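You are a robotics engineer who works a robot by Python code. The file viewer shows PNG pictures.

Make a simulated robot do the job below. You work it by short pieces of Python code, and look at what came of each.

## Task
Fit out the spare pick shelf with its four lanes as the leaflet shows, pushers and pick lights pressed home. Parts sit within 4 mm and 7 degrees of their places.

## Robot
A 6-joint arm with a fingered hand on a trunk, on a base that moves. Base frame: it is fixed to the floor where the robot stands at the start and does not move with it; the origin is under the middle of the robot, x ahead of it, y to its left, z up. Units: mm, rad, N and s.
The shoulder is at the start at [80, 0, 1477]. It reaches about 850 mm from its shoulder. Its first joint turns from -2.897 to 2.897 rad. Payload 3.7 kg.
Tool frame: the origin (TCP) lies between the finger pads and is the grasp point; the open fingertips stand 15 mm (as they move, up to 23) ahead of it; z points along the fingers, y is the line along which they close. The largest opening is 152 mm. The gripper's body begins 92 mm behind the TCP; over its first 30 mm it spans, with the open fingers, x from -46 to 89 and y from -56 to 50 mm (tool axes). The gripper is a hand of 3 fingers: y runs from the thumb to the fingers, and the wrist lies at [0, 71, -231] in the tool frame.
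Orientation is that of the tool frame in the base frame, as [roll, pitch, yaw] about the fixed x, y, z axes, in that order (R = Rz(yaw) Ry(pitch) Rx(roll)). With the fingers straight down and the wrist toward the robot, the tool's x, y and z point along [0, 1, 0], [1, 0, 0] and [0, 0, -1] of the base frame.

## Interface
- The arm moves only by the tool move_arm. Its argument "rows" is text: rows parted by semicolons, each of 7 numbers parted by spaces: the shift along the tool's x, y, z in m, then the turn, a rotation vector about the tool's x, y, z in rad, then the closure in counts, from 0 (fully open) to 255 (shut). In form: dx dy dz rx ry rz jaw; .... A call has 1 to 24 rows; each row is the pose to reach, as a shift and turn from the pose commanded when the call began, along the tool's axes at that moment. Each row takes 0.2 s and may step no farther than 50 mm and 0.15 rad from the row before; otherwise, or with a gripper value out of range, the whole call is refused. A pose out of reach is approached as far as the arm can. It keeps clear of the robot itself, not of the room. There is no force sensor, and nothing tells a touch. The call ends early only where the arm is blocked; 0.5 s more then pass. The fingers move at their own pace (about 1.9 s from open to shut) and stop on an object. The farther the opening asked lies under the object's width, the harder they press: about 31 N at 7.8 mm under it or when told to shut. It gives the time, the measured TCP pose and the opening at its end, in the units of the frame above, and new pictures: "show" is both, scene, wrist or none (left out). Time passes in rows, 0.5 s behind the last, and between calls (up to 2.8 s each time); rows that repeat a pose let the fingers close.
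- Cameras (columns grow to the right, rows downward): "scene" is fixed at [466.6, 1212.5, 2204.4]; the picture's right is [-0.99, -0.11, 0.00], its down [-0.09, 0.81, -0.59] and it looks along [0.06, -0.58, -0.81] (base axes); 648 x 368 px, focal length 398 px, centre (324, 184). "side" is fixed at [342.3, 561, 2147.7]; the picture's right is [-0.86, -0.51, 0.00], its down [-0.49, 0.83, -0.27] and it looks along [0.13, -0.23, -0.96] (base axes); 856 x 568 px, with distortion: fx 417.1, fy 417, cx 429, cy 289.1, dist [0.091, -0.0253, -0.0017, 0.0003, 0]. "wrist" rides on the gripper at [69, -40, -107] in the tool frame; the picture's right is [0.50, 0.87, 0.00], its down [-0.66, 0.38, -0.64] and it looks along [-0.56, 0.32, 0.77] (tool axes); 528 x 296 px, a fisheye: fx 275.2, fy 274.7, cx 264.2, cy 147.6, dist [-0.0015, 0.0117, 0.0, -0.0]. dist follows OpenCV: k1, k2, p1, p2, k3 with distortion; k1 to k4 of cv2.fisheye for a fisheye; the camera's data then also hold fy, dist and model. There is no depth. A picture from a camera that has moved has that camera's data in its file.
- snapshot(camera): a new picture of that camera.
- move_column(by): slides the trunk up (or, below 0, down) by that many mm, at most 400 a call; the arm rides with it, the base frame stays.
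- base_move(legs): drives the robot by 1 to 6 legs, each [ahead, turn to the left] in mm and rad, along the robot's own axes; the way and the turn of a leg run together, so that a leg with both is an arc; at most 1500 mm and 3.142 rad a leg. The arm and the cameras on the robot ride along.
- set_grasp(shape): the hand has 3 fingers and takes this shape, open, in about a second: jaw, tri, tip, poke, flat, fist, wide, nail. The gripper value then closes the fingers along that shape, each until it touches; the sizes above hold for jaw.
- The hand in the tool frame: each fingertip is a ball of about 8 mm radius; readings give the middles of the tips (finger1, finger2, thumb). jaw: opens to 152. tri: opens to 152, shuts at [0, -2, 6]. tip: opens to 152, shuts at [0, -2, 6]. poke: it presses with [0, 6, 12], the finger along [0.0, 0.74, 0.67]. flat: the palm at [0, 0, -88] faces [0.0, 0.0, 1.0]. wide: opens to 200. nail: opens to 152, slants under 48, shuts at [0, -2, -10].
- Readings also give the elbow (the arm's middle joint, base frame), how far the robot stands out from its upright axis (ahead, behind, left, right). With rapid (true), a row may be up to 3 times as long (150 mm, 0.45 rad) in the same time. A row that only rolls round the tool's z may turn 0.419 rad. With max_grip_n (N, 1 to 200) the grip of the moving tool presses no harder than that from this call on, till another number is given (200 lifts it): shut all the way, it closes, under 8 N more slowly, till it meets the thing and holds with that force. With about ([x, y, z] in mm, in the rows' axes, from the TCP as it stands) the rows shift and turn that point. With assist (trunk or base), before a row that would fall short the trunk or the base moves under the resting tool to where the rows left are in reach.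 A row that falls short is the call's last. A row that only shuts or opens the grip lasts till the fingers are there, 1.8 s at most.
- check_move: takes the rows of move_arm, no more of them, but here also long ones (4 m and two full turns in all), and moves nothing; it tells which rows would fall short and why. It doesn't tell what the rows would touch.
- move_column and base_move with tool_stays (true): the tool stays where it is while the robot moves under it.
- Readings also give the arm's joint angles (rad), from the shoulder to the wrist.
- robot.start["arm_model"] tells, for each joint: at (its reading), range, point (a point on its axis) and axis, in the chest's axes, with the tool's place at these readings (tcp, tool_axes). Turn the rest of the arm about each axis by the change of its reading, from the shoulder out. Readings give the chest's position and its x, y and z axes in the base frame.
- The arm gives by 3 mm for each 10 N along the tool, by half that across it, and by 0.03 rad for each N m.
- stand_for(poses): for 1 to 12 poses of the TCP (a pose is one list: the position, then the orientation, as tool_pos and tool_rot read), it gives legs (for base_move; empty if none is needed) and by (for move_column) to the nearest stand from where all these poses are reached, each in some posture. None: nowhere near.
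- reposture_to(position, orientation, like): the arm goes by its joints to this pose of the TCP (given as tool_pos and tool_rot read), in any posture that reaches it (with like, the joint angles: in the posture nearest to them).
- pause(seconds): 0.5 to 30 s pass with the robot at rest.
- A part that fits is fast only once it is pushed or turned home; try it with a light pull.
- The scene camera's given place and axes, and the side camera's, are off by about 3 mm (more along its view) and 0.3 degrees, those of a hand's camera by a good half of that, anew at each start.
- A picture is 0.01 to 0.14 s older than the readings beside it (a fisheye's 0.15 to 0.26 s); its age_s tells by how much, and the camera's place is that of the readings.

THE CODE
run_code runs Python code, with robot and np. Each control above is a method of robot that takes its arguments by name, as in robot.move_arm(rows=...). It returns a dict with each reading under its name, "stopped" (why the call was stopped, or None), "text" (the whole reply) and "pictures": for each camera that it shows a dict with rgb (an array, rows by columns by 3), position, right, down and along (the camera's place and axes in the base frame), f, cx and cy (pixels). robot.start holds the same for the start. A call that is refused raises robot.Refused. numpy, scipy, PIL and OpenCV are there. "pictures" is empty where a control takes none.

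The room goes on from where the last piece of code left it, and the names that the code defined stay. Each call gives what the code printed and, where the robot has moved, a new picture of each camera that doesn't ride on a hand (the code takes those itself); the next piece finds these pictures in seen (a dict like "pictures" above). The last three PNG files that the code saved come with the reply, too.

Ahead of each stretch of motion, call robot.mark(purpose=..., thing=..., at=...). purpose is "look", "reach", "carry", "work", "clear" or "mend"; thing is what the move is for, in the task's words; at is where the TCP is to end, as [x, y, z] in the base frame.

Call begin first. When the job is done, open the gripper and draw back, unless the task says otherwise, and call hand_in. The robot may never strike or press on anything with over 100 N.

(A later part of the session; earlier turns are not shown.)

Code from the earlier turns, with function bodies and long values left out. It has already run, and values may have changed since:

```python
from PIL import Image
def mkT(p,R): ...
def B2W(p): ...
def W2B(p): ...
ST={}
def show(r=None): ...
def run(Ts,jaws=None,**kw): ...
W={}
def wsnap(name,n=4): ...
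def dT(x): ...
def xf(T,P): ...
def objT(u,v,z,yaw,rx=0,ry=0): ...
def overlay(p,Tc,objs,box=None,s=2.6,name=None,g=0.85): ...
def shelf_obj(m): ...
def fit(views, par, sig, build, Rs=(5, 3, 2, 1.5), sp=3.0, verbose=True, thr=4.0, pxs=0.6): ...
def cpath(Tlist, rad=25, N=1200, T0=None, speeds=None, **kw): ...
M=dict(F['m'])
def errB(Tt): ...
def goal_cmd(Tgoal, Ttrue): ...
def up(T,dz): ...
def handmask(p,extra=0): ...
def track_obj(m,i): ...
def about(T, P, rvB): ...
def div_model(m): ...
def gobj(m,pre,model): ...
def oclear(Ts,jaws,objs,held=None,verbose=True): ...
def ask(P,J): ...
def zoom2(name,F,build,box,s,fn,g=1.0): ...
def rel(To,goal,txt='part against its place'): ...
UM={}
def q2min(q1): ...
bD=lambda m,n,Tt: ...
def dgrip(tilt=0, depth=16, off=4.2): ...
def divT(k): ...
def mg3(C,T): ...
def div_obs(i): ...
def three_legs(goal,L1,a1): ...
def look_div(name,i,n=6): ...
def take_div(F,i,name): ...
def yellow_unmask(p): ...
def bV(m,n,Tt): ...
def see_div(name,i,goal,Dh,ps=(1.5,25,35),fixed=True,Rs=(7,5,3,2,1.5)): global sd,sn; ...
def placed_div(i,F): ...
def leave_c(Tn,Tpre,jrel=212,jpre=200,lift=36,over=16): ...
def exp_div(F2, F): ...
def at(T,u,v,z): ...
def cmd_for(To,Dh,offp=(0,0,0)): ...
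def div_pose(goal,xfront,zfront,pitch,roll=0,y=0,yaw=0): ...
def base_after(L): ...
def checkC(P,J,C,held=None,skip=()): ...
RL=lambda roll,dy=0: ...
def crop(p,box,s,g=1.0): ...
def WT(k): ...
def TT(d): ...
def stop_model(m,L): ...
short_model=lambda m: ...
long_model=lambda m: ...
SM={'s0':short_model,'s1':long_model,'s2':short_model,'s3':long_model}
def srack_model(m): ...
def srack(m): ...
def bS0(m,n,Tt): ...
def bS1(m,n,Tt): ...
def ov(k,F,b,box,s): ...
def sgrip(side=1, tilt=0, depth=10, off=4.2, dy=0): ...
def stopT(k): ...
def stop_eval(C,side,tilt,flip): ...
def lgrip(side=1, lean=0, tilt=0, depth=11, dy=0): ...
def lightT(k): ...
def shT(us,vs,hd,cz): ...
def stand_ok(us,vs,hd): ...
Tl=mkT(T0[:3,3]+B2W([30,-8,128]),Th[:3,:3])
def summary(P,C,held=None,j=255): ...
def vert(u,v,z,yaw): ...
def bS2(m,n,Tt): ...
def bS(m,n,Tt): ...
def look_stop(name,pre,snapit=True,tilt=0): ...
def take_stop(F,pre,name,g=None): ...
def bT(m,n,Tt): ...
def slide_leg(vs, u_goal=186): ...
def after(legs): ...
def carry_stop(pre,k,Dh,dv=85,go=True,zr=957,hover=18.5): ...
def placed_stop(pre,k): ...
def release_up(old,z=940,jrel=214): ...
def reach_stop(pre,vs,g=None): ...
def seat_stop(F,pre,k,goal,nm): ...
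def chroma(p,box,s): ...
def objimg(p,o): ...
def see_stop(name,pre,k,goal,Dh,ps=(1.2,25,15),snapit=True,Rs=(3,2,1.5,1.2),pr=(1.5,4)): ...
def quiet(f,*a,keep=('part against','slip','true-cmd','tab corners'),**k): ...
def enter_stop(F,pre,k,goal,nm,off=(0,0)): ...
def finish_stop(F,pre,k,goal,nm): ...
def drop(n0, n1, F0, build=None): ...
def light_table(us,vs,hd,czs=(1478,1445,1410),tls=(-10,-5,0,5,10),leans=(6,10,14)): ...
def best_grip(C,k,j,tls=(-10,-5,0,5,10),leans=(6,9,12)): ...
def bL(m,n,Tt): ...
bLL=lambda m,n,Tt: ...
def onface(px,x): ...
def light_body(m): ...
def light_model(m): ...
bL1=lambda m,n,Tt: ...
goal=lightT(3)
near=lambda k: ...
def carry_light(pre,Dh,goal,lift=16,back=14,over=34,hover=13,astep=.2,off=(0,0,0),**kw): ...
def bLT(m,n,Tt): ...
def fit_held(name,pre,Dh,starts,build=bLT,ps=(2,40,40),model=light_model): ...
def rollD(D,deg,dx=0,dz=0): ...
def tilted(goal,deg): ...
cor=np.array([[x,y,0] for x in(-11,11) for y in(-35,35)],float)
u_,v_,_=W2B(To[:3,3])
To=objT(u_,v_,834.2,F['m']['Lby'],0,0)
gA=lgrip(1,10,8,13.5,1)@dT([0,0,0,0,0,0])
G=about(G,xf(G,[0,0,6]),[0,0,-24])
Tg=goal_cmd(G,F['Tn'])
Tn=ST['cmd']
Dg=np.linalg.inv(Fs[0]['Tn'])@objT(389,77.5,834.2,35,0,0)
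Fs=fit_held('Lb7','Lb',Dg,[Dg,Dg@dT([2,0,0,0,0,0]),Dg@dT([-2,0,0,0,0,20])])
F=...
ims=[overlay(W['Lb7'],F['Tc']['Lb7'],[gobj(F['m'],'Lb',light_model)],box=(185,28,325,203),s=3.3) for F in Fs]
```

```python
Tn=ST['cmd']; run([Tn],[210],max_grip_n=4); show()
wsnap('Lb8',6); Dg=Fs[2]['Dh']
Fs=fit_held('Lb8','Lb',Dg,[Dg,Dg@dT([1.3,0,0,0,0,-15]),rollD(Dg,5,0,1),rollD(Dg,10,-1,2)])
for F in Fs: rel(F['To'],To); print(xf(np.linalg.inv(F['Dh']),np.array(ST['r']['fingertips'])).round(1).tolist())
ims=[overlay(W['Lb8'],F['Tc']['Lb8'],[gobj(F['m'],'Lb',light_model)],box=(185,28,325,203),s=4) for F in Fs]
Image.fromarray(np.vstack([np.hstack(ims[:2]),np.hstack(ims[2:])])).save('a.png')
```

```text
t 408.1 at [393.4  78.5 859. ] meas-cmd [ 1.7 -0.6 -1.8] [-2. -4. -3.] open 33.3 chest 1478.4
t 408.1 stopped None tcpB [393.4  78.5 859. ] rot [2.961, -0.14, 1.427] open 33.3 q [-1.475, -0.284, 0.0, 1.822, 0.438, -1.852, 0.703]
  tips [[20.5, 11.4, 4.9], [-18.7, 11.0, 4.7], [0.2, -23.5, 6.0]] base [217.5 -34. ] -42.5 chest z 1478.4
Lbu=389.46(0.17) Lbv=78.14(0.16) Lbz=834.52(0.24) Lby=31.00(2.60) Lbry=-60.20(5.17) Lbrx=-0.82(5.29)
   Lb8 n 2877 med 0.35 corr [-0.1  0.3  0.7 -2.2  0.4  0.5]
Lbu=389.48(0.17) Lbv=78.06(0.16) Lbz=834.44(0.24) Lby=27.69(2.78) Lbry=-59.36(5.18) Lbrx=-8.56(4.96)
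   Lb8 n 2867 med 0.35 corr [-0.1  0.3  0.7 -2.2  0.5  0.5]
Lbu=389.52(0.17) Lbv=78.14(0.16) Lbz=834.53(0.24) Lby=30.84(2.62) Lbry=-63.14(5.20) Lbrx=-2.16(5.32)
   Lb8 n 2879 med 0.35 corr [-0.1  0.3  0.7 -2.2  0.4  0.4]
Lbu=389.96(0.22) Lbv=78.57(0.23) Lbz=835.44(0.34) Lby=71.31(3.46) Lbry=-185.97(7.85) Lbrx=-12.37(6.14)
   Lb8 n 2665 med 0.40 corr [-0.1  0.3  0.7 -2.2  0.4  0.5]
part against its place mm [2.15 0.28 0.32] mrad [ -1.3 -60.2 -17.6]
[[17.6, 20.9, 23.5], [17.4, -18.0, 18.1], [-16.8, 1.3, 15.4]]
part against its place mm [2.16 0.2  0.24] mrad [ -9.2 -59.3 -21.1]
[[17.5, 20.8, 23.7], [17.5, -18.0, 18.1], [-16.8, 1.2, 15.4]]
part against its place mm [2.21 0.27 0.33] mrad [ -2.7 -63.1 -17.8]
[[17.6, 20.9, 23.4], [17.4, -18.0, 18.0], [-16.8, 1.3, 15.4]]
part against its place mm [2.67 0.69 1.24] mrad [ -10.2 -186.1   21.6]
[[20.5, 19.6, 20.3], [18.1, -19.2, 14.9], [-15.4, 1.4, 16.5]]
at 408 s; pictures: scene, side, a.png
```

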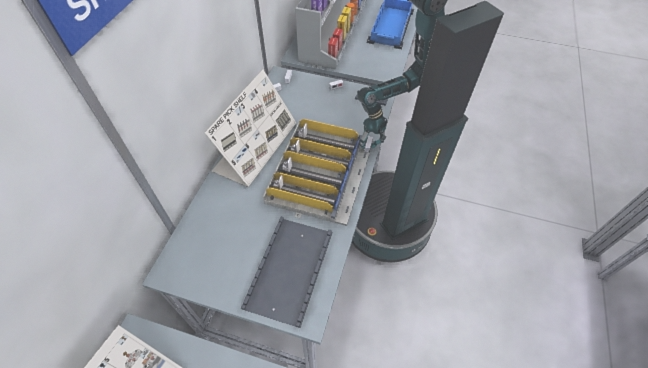

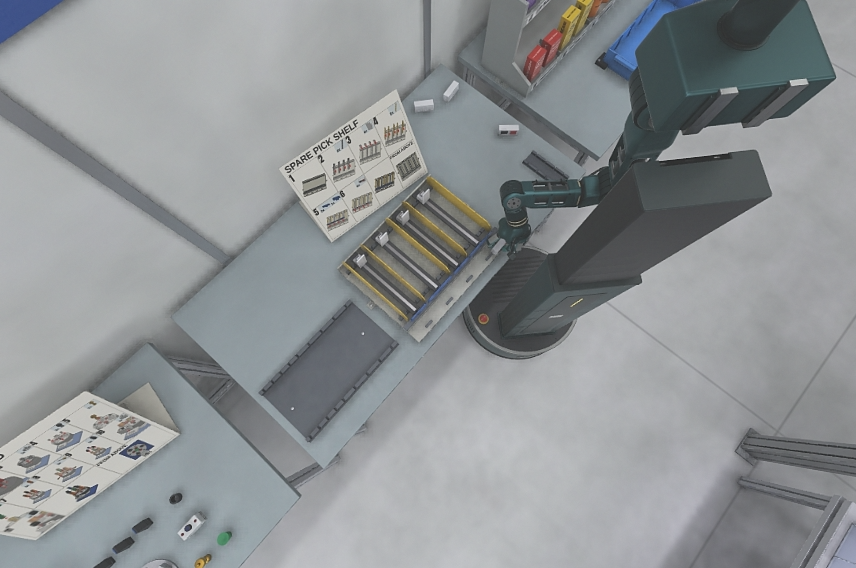

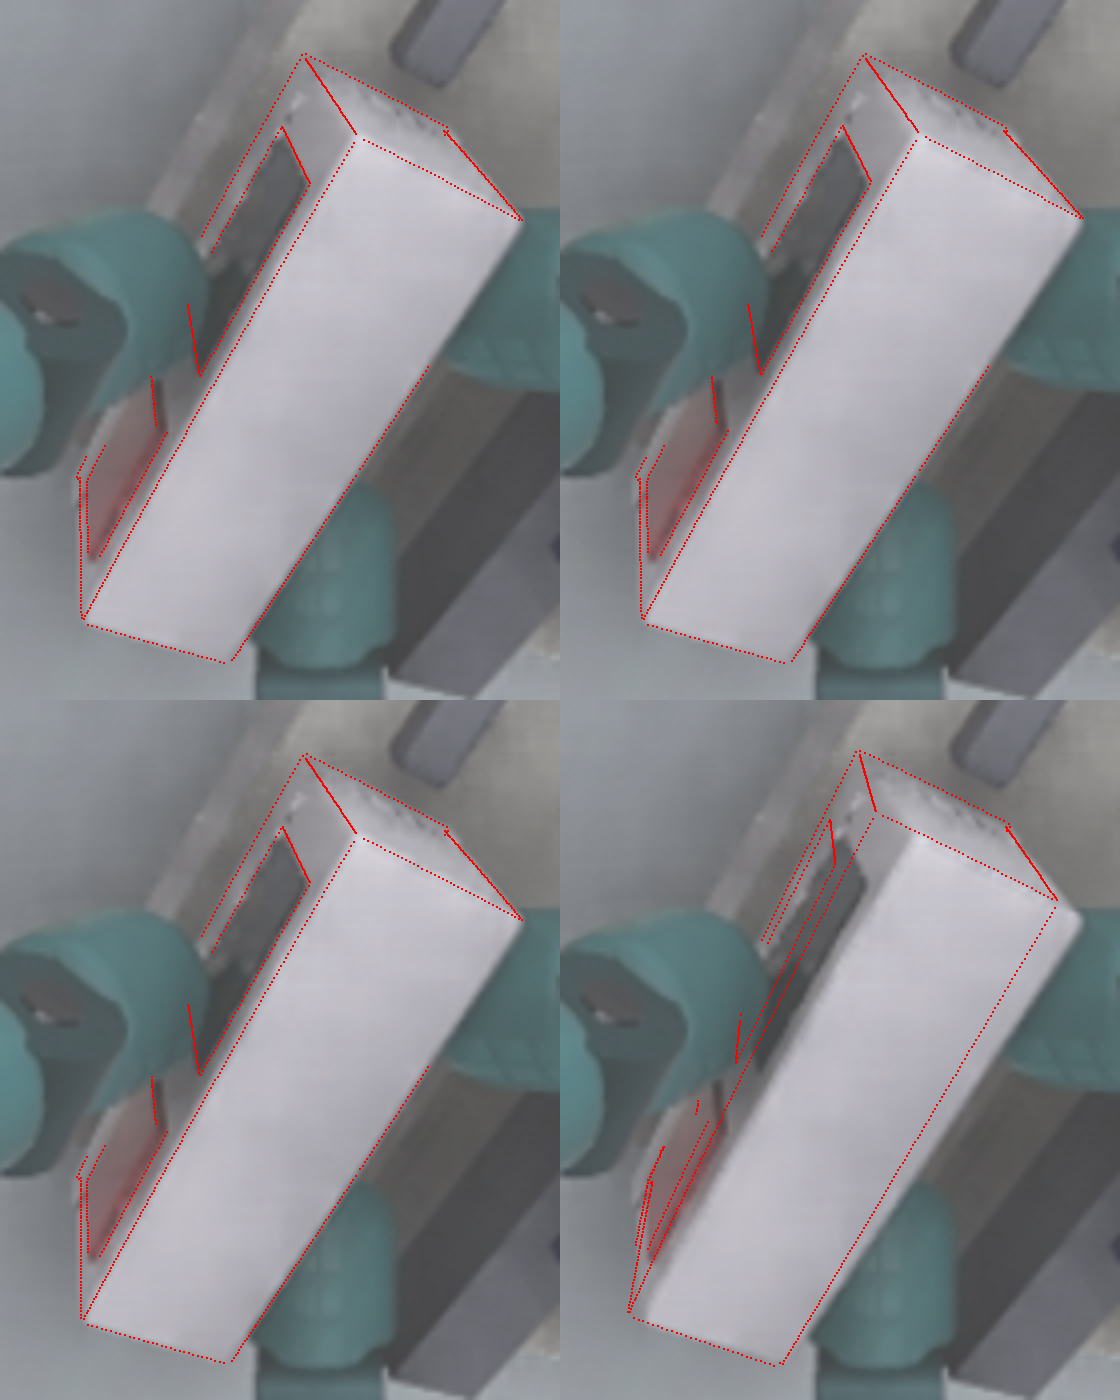

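```python
F8=Fs[0]; Dh=F8['Dh']; T=up(tilted(goal,.7)@np.linalg.inv(Dh),10); Tc_=goal_cmd(T,F8['Tn']); Tc_[:3,3]+=B2W([0,.8,0])
print(oclear([up(T,z) for z in(0,-10,-14)],205,near(3),verbose=False).min(1),[mg3(ST['C'],up(Tc_,z)) for z in(2,0,-10,-18)])
Ta=up(ST['cmd'],12.5); P=cpath([Ta,Tc_],rad=3,speeds=[12,24],land=(.5,.15),start=(.6,))
for T_ in P: print(W2B(T_[:3,3]).round(1))
t=ask(P,210); assert 'every row is in reach' in t
robot.mark(purpose='carry',thing='pick light',at=up(Tc_,-10)[:3,3].round().tolist())
run(P,210); show()
wsnap('Lb9',6)
Fs=fit_held('Lb9','Lb',Dh,[Dh,rollD(Dh,2,0,0),rollD(Dh,5,-.5,0),rollD(Dh,-2,0,0)])
for F in Fs: rel(F['To'],goal); rel(F['Dh'],Dh,'   slip')
ims=[overlay(W['Lb9'],F['Tc']['Lb9'],[gobj(F['m'],'Lb',light_model)],box=(185,28,325,203),s=4) for F in Fs]
Image.fromarray(np.vstack([np.hstack(ims[:2]),np.hstack(ims[2:])])).save('a.png')
F=Fs[0]; overlay(W['Lb9'],F['Tc']['Lb9'],bLT(F['m'],'Lb9',0),name='b.png',g=.85)
```

```text
[5.22674466 2.69723778 1.35377095] [np.float64(0.14852003102039313), np.float64(0.15505246085545688), np.float64(0.18784062604906082), np.float64(0.2142467278501341)]
[391.7  79.1 868. ]
[392.1  94.1 872.5]
[392.8 117.9 871.1]
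[393.2 129.8 870.5]
[393.3 133.4 870.3]
every row is in reach
fingertips at the last pose, as now bent (base frame): [[427.0, 73.0, 869.0], [420.0, 35.0, 863.0], [390.0, 61.0, 861.0]]
t 409.6 at [393.5 131.9 869.1] meas-cmd [ 0.2 -1.5 -1.2] [ 2. -0.  1.] open 33.6 chest 1478.4
t 409.6 stopped None tcpB [393.5 131.9 869.1] rot [3.013, -0.145, 1.391] open 33.6 q [-1.6, -0.155, 0.0, 1.744, 0.529, -1.854, 0.885]
  tips [[20.5, 11.4, 4.9], [-18.7, 11.0, 4.7], [0.2, -23.5, 6.0]] base [217.5 -34. ] -42.5 chest z 1478.4
Lbu=389.17(0.17) Lbv=132.49(0.15) Lbz=844.97(0.24) Lby=2.08(2.54) Lbry=-18.91(4.72) Lbrx=12.64(5.52)
   Lb9 n 4001 med 0.26 corr [-0.1  0.7  1.  -0.7  2.4  0.5]
Lbu=389.20(0.17) Lbv=132.51(0.15) Lbz=845.00(0.24) Lby=2.55(2.51) Lbry=-20.68(4.76) Lbrx=13.26(5.45)
   Lb9 n 4003 med 0.26 corr [-0.1  0.7  1.  -0.8  2.4  0.4]
Lbu=389.23(0.17) Lbv=132.54(0.15) Lbz=845.04(0.24) Lby=3.15(2.49) Lbry=-23.37(4.84) Lbrx=13.97(5.35)
   Lb9 n 4010 med 0.26 corr [-0.1  0.7  1.1 -0.8  2.4  0.4]
Lbu=389.13(0.17) Lbv=132.49(0.15) Lbz=844.96(0.24) Lby=1.57(2.51) Lbry=-17.26(4.61) Lbrx=13.20(5.54)
   Lb9 n 3990 med 0.25 corr [-0.1  0.7  1.  -0.7  2.4  0.5]
part against its place mm [-0.72  0.75 10.77] mrad [ 12.7 -18.9   4.4]
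   slip mm [0.03 0.11 0.17] mrad [  6.2 -10.1   0.6]
part against its place mm [-0.69  0.77 10.8 ] mrad [ 13.3 -20.7   4.9]
   slip mm [0.05 0.13 0.2 ] mrad [  6.9 -11.8   1.1]
part against its place mm [-0.66  0.8  10.84] mrad [ 14.  -23.3   5.5]
   slip mm [0.09 0.15 0.25] mrad [  7.6 -14.5   1.7]
part against its place mm [-0.76  0.75 10.76] mrad [ 13.2 -17.2   3.9]
   slip mm [0.   0.1  0.16] mrad [ 6.8 -8.4  0. ]
at 410 s; pictures: scene, side, a.png, b.png
```

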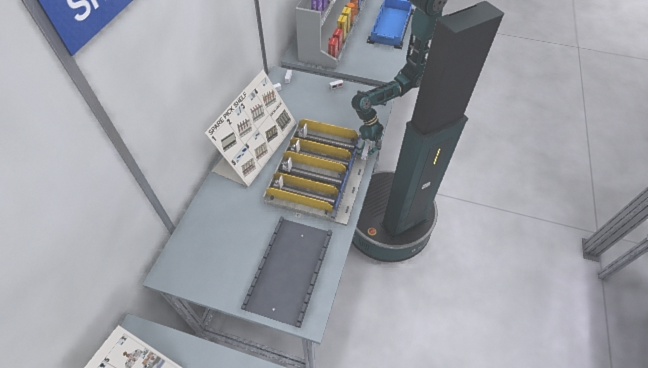

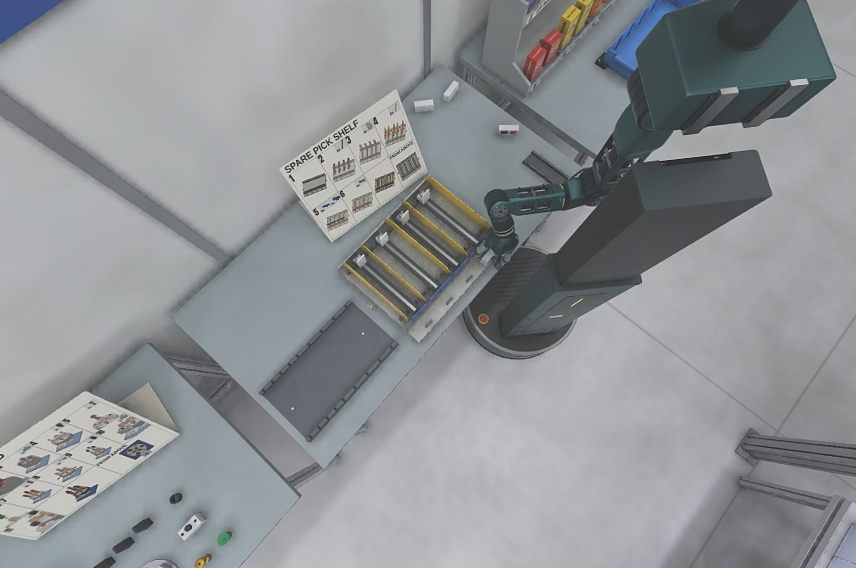

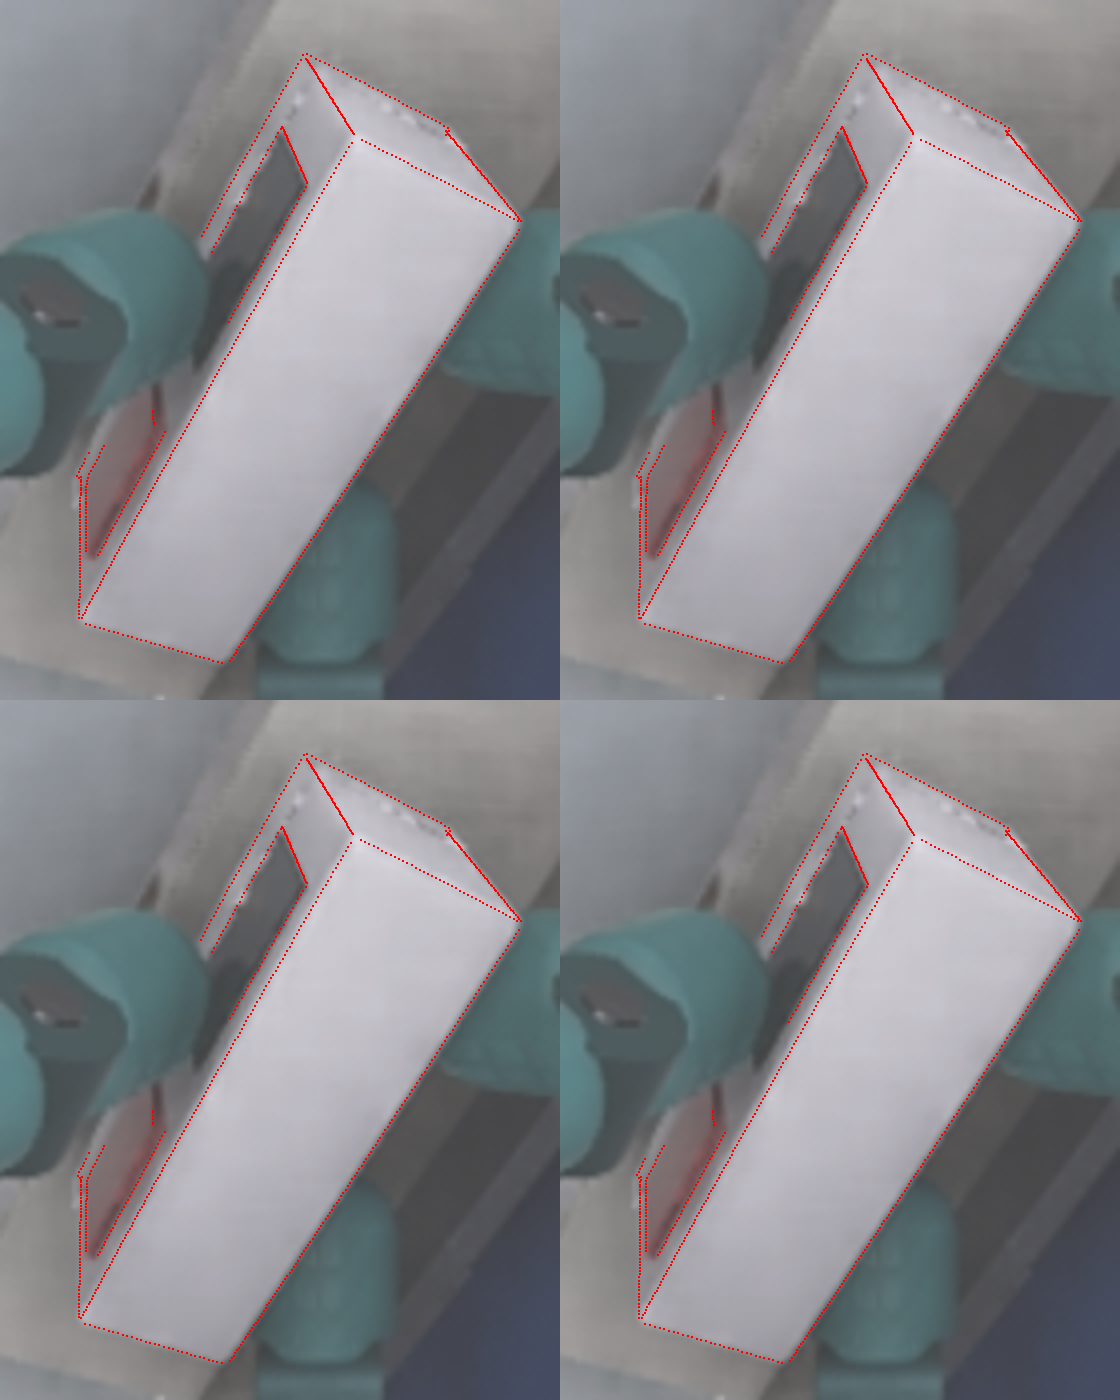

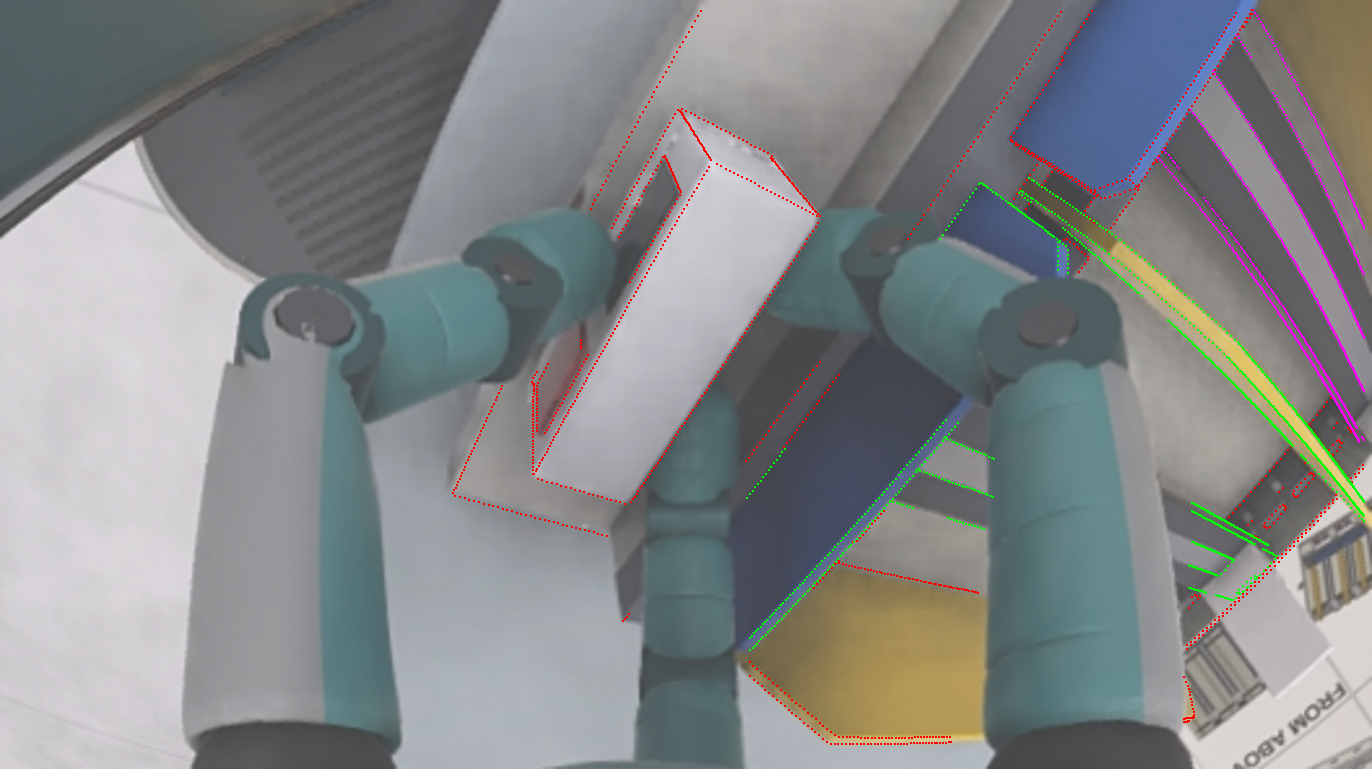

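```python
F9=Fs[0]
bNo=lambda m,n,Tt:[shelf_obj(m)]+[track_obj(m,i) for i in range(4)]+[gobj(m,'d%d'%i,div_model) for i in range(5)]+[gobj(m,k,SM[k]) for k in SM]+[(Tl[n],np.zeros((0,3,3)),light_body(m)[1]*1.03)]
Tl={'Lb7':objT(386.4,77.9,834.2,68,0,0),'Lb5':objT(387.3,77.8,834.2,48,0,0),'Lb8':F8['To']}
V=[]
for n in Tl: W[n]['mask']=handmask(W[n]); V.append((n,W[n],(1.2,4)))
Fq=fit(V,M,{'lu':1,'lw':.6,'ll':1,'lt':.6},bNo,Rs=(4,3,2,1.5),thr=2.5,sp=1.)
zoom2('Lb7',Fq,bNo,(265,0,345,70),8,'a.png')
print({k:round(M[k],2) for k in('lu','lw','ll','lt','lz')})
```

```text
lu=-188.87(0.09) lw=7.26(0.10) ll=28.36(0.26) lt=-9.69(0.21)
   Lb7 n 3281 med 0.31 corr [-0.2  0.2  0.7 -2.3  1.7 -0. ]
   Lb5 n 3228 med 0.37 corr [-0.5  1.2  1.8 -2.5 -0.5 -0.6]
   Lb8 n 3388 med 0.33 corr [-0.1  0.2  0.7 -2.4  1.4  0.5]
{'lu': np.float64(-188.92), 'lw': np.float64(6.89), 'll': np.float64(29.15), 'lt': np.float64(-9.04), 'lz': np.float64(-15.9)}
at 410 s; pictures: a.png
```

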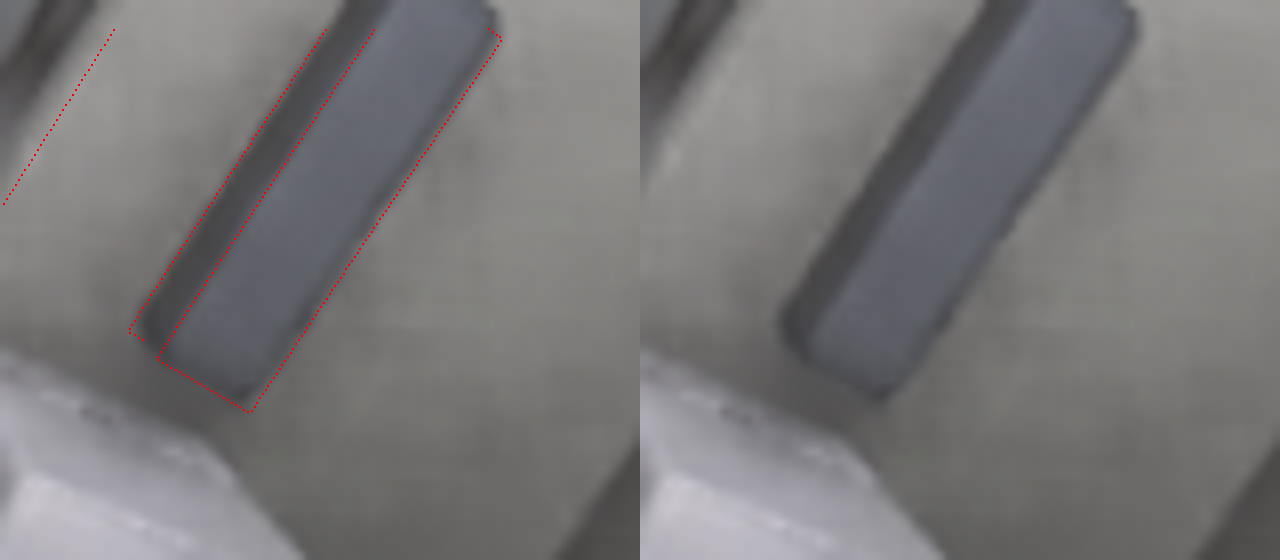

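```python
def lsee(name,pre,Dh,goal,starts=None,pic=True):
    wsnap(name,6); Fs=fit_held(name,pre,Dh,starts or [Dh],ps=(1.2,25,25))
    for F in Fs: F['rel']=rel(F['To'],goal); rel(F['Dh'],Dh,'   slip')
    F=Fs[0]; print('true-cmd',errB(F['Tn']))
    if pic: zoom2(name,F,bLT,(170,15,370,205),3.4,'a.png')
    return F
Tn=ST['cmd'].copy(); Tn[:3,3]+=B2W([.7,-1.0,-2.8]); run([Tn,Tn],210)
F10=lsee('Lb10','Lb',F9['Dh'],goal)
```

```text
t 410.5 at [395.3 132.  867.4] meas-cmd [ 1.3 -0.4 -0.1] [ 2. -0.  1.] open 33.2 chest 1478.4
Lbu=390.13(0.17) Lbv=131.82(0.14) Lbz=842.71(0.23) Lby=2.95(2.54) Lbry=-26.14(4.83) Lbrx=20.51(5.21)
   Lb10 n 3914 med 0.26 corr [-0.1 -0.4  0.8 -0.7  4.9 -0.5]
part against its place mm [0.24 0.09 8.51] mrad [ 20.6 -26.1   5.4]
   slip mm [0.2  0.04 0.04] mrad [ 4.8 -7.6 -0.1]
true-cmd (array([ 1.55, -0.89, -0.88]), array([ 6.3, -1.6,  0.9]))
at 410 s; pictures: scene, side, a.png
```

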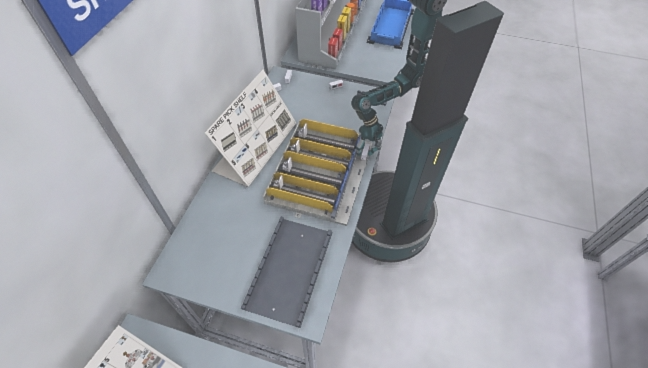

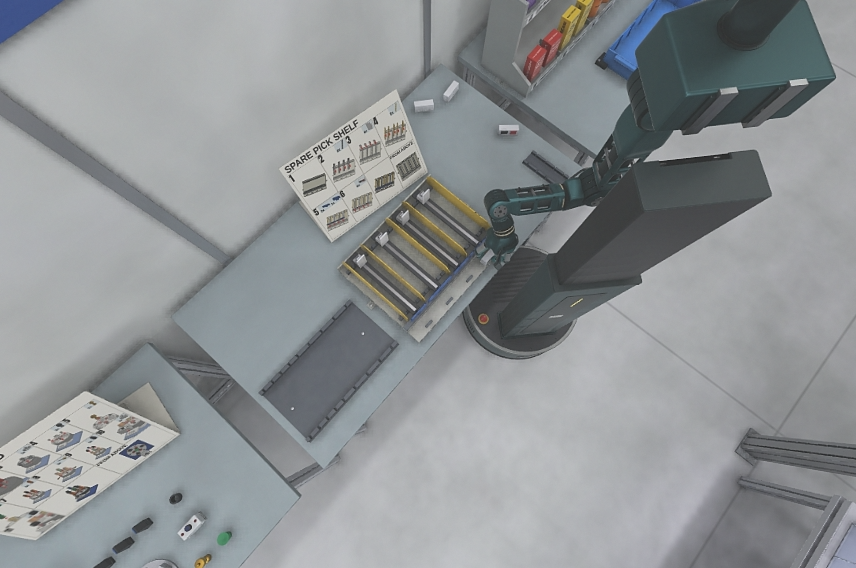

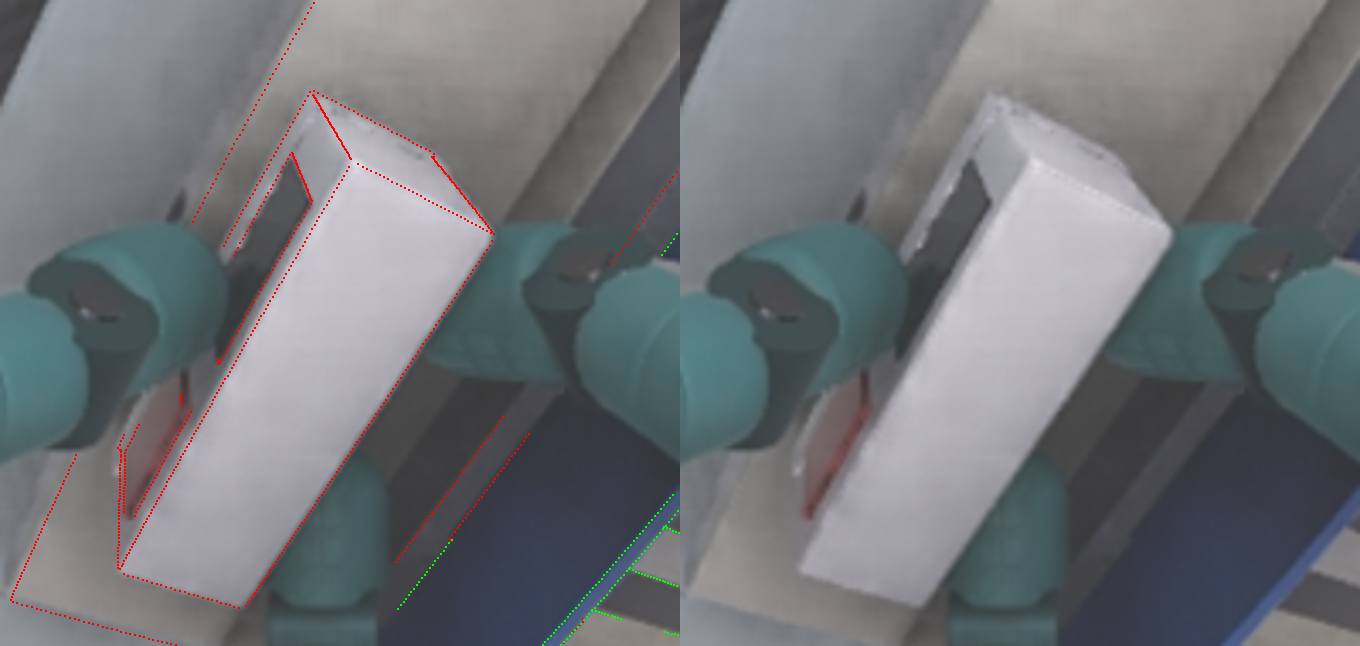

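```python
Tn=ST['cmd'].copy(); Tn[:3,3]+=B2W([-.2,0,0]); run([up(Tn,z) for z in(-2,-4.5,-7.5,-7.5)],210); show()
F11=lsee('Lb11','Lb',F10['Dh'],goal,starts=[F10['Dh'],F10['Dh']@dT([0,0,3,0,0,0])])
drop('Lb10','Lb11',F10,bLT)
```

```text
t 411.8 at [394.5 131.9 861.3] meas-cmd [ 0.7 -0.5  1.3] [4. 2. 3.] open 32.0 chest 1478.5
t 411.8 stopped None tcpB [394.5 131.9 861.3] rot [3.015, -0.147, 1.393] open 32.0 q [-1.597, -0.152, 0.0, 1.709, 0.527, -1.829, 0.864]
  tips [[20.2, 10.5, 4.3], [-18.7, 11.0, 4.7], [0.2, -23.5, 6.0]] base [217.5 -34. ] -42.5 chest z 1478.5
Lbu=389.95(0.17) Lbv=132.36(0.14) Lbz=838.61(0.23) Lby=-1.54(2.47) Lbry=-40.37(4.74) Lbrx=9.01(5.09)
   Lb11 n 3948 med 0.28 corr [-0.1  0.4  1.  -3.3  3.8  1.8]
Lbu=389.89(0.17) Lbv=132.39(0.14) Lbz=838.74(0.23) Lby=-1.55(2.48) Lbry=-40.14(4.73) Lbrx=8.86(5.09)
   Lb11 n 3941 med 0.28 corr [-0.1  0.4  1.  -3.2  3.7  1.8]
part against its place mm [0.06 0.62 4.41] mrad [  9.  -40.4   0.8]
   slip mm [ 0.36 -0.18  1.53] mrad [-12.8 -15.   -4.7]
part against its place mm [-0.    0.65  4.54] mrad [  8.9 -40.1   0.8]
   slip mm [ 0.33 -0.14  1.62] mrad [-13.  -14.9  -4.7]
true-cmd (array([ 1.27, -0.17,  0.98]), array([ 7.5, -0.9,  1.4]))
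Lb10 Lb11 n 1905 tool moved [-0.57  0.77 -5.61] commanded [-0.2  0.  -7.5] rot [ 1.1  1.7 -0. ] med 0.17
at 412 s; pictures: scene, side, a.png
```

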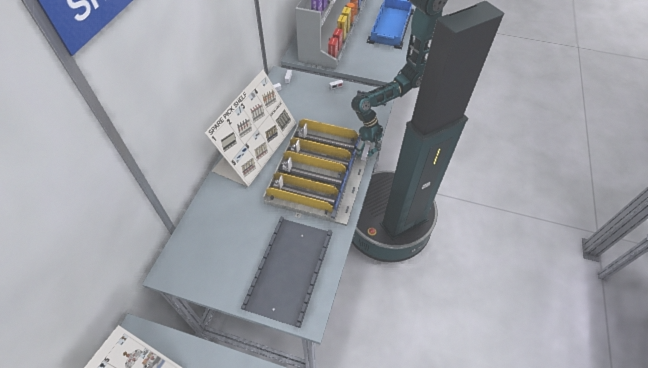

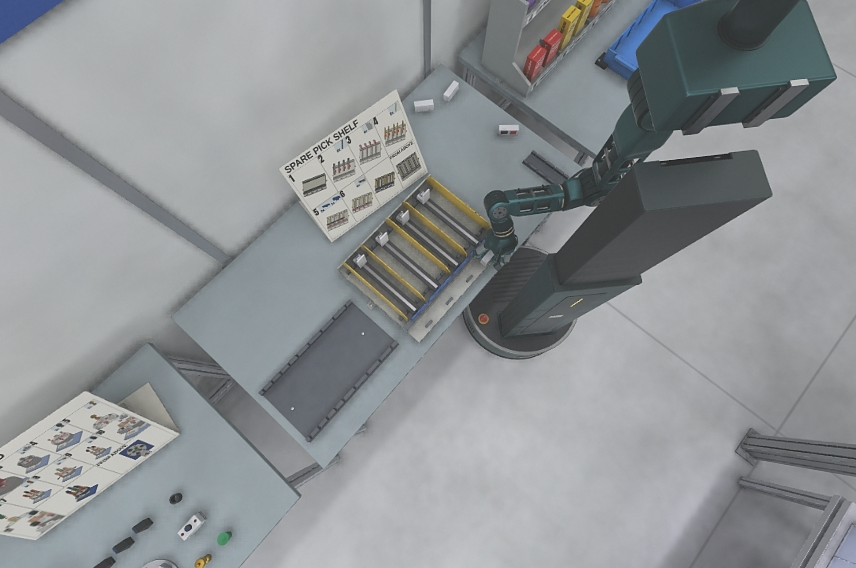

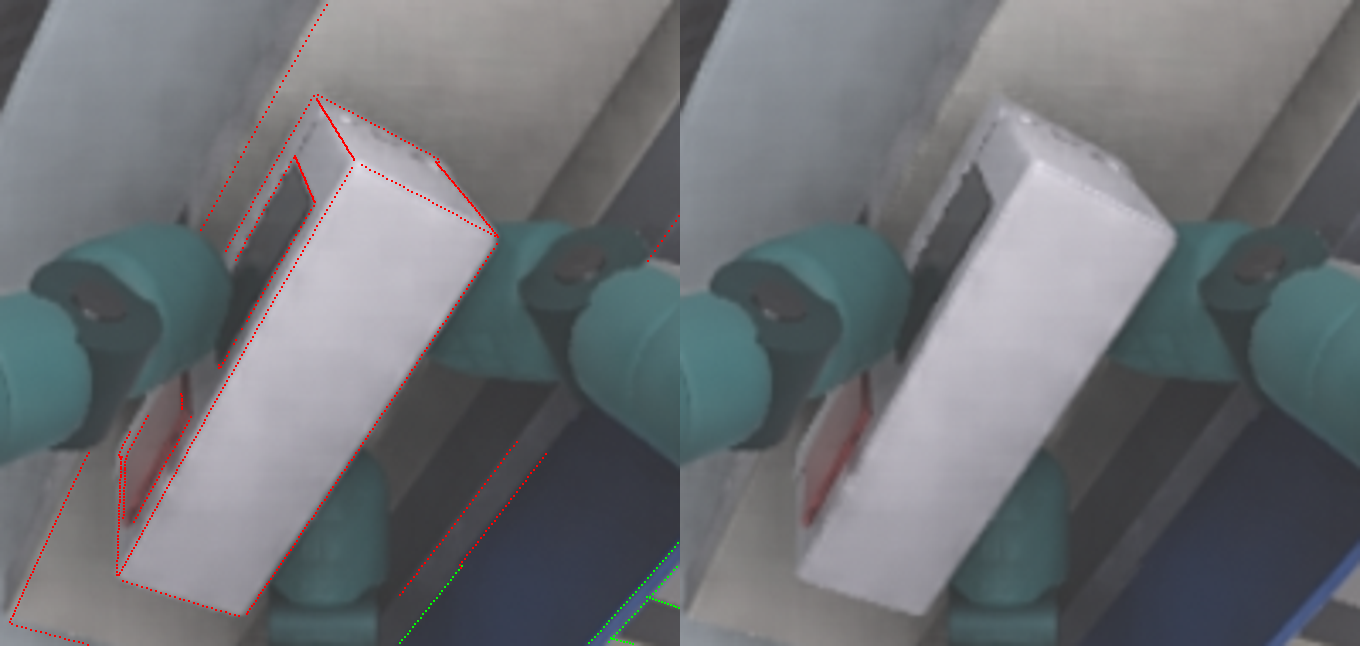

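```python
SHUT=np.array([[7,4,6],[-7,4,6],[0,-8,6.]])
def top_pose(goal,R):
    # tool pose whose shut fingertips just touch the top of the seated light, the push centred over the stud
    P_=SHUT@R.T; h=P_[:,2]-P_[:,2].min(); w=np.maximum(0,2.2-h); c=(P_*w[:,None]).sum(0)/w.sum()
    top=xf(goal,[0,0,32]); return mkT(np.array([top[0]-c[0],top[1]-c[1],top[2]+8-P_[:,2].min()]),R)
Tt=top_pose(goal,F11['Tn'][:3,:3]); print(W2B(xf(Tt,SHUT)-xf(goal,[0,0,32])).round(1),W2B(Tt[:3,3]))
off=np.array(B2W([1.3,-.6,-.9])); Ttc=mkT(Tt[:3,3]-off,ST['cmd'][:3,:3]); Tn=up(ST['cmd'],1.8)
Th=up(Ttc,4.4+3.5); Tm=up(Tn,16)
print([round(float(mg3(ST['C'],T)),2) for T in(Tn,Tm,Th,up(Ttc,-10))], W2B(Th[:3,3]-Tn[:3,3]))
for j in(178,184,190): print(j,oclear([mkT(T[:3,3]+off,T[:3,:3]) for T in(Tn,up(Tn,8),Tm,up(Tn,24))],j,near(3)+[(F11['To'],*light_body(M))],verbose=False)[:,[1,-1]].round(1).tolist())
ask([Tn,Tm,Th],184)
```

```text
[[ 6.6  9.9 10.6]
 [ 6.7 -3.9  8.5]
 [-5.3  3.1  8. ]] [391.80190266 133.84978985 881.10424911]
[0.18, 0.13, 0.1, 0.16] [-3.25618769  2.07260863 28.13785108]
178 [[2.4, 3.1], [3.6, 3.4], [4.9, 4.0], [6.4, 5.8]]
184 [[2.8, 2.2], [4.1, 2.5], [5.5, 3.1], [7.1, 4.6]]
190 [[3.1, 1.3], [4.4, 1.6], [6.1, 1.6], [7.8, 3.1]]
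every row is in reach
fingertips at the last pose, as now bent (base frame): [[425.0, 75.0, 888.0], [418.0, 37.0, 883.0], [387.0, 62.0, 880.0]]
at 412 s; pictures: scene, side
```

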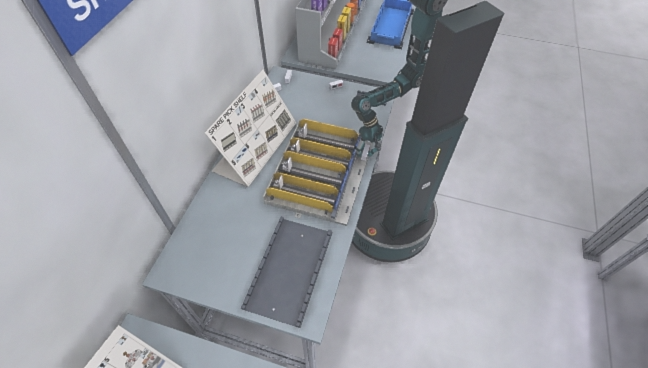

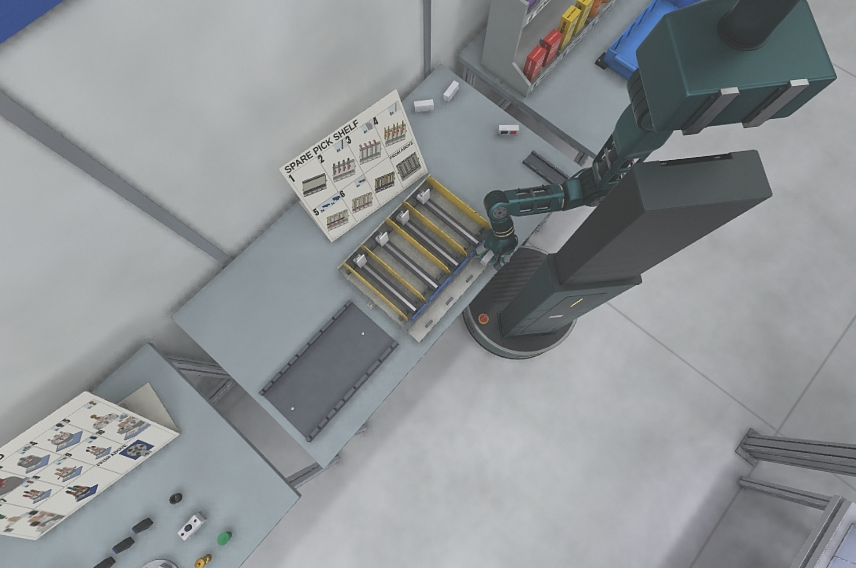

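```python
robot.mark(purpose='work',thing='pick light',at=Tt[:3,3].round().tolist())
Tm=up(Tn,13); Tm2=up(Th,-3); Tm2[:3,3]+=B2W([1.5,-.5,0])
run([Tn,Tn,Tm,Tm2,Th,Th],[210,180,180,180,180,255],max_grip_n=30); show()
wsnap('Lb12',6); Image.fromarray(crop(W['Lb12'],(130,10,400,230),4.5,.85)).save('c.png')
Dg=np.linalg.inv(mkT(Th[:3,3]+off,F11['Tn'][:3,:3]))@F11['To']
UM[light_model]=lambda m:[[(-11,25,31.9),(11,35,32)]]
Fs=fit_held('Lb12','Lb',Dg,[Dg,Dg@dT([0,0,0,0,35,0])],ps=(1.2,25,25)); UM[light_model]=lambda m:[[(-11,-35,31.9),(11,35,32)]]
for F in Fs: rel(F['To'],goal)
F=Fs[0]; zoom2('Lb12',F,bLT,(170,15,370,205),3.4,'a.png'); print(errB(F['Tn']))
print(W2B(xf(F['Tn'],np.array(ST['r']['fingertips']))-xf(goal,[0,0,32])).round(1))
```

```text
t 415.9 at [390.9 134.6 890.3] meas-cmd [0.4 0.2 0.4] [ 4. -0.  2.] open 0.2 chest 1478.4
t 415.9 stopped None tcpB [390.9 134.6 890.3] rot [3.013, -0.147, 1.392] open 0.2 q [-1.614, -0.162, 0.0, 1.822, 0.545, -1.909, 0.939]
  tips [[6.5, 3.8, 5.7], [-6.6, 4.0, 6.9], [0.0, -6.0, 6.5]] base [217.5 -34. ] -42.5 chest z 1478.4
Lbu=389.65(0.27) Lbv=132.28(0.22) Lbz=839.07(0.75) Lby=18.62(5.64) Lbry=-71.67(11.96) Lbrx=49.30(13.49)
   Lb12 n 3853 med 0.30 corr [-0.5  0.4  1.2 -1.6  1.2  0.8]
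Lbu=388.97(0.27) Lbv=132.13(0.18) Lbz=839.31(0.77) Lby=-20.51(7.37) Lbry=-50.72(11.61) Lbrx=-25.10(7.33)
   Lb12 n 3848 med 0.30 corr [-0.5  0.4  1.2 -1.6  1.4  0.8]
part against its place mm [-0.24  0.54  4.87] mrad [ 50.  -71.1  22.6]
part against its place mm [-0.92  0.39  5.11] mrad [-25.6 -50.5 -19. ]
(array([ 1.26, -0.08, -1.5 ]), array([ 4.1, -1.9,  0.4]))
[[ 6.3  9.9 18.1]
 [ 6.8 -2.9 15. ]
 [-3.2  3.6 15.1]]
at 416 s; pictures: scene, side, c.png, a.png
```

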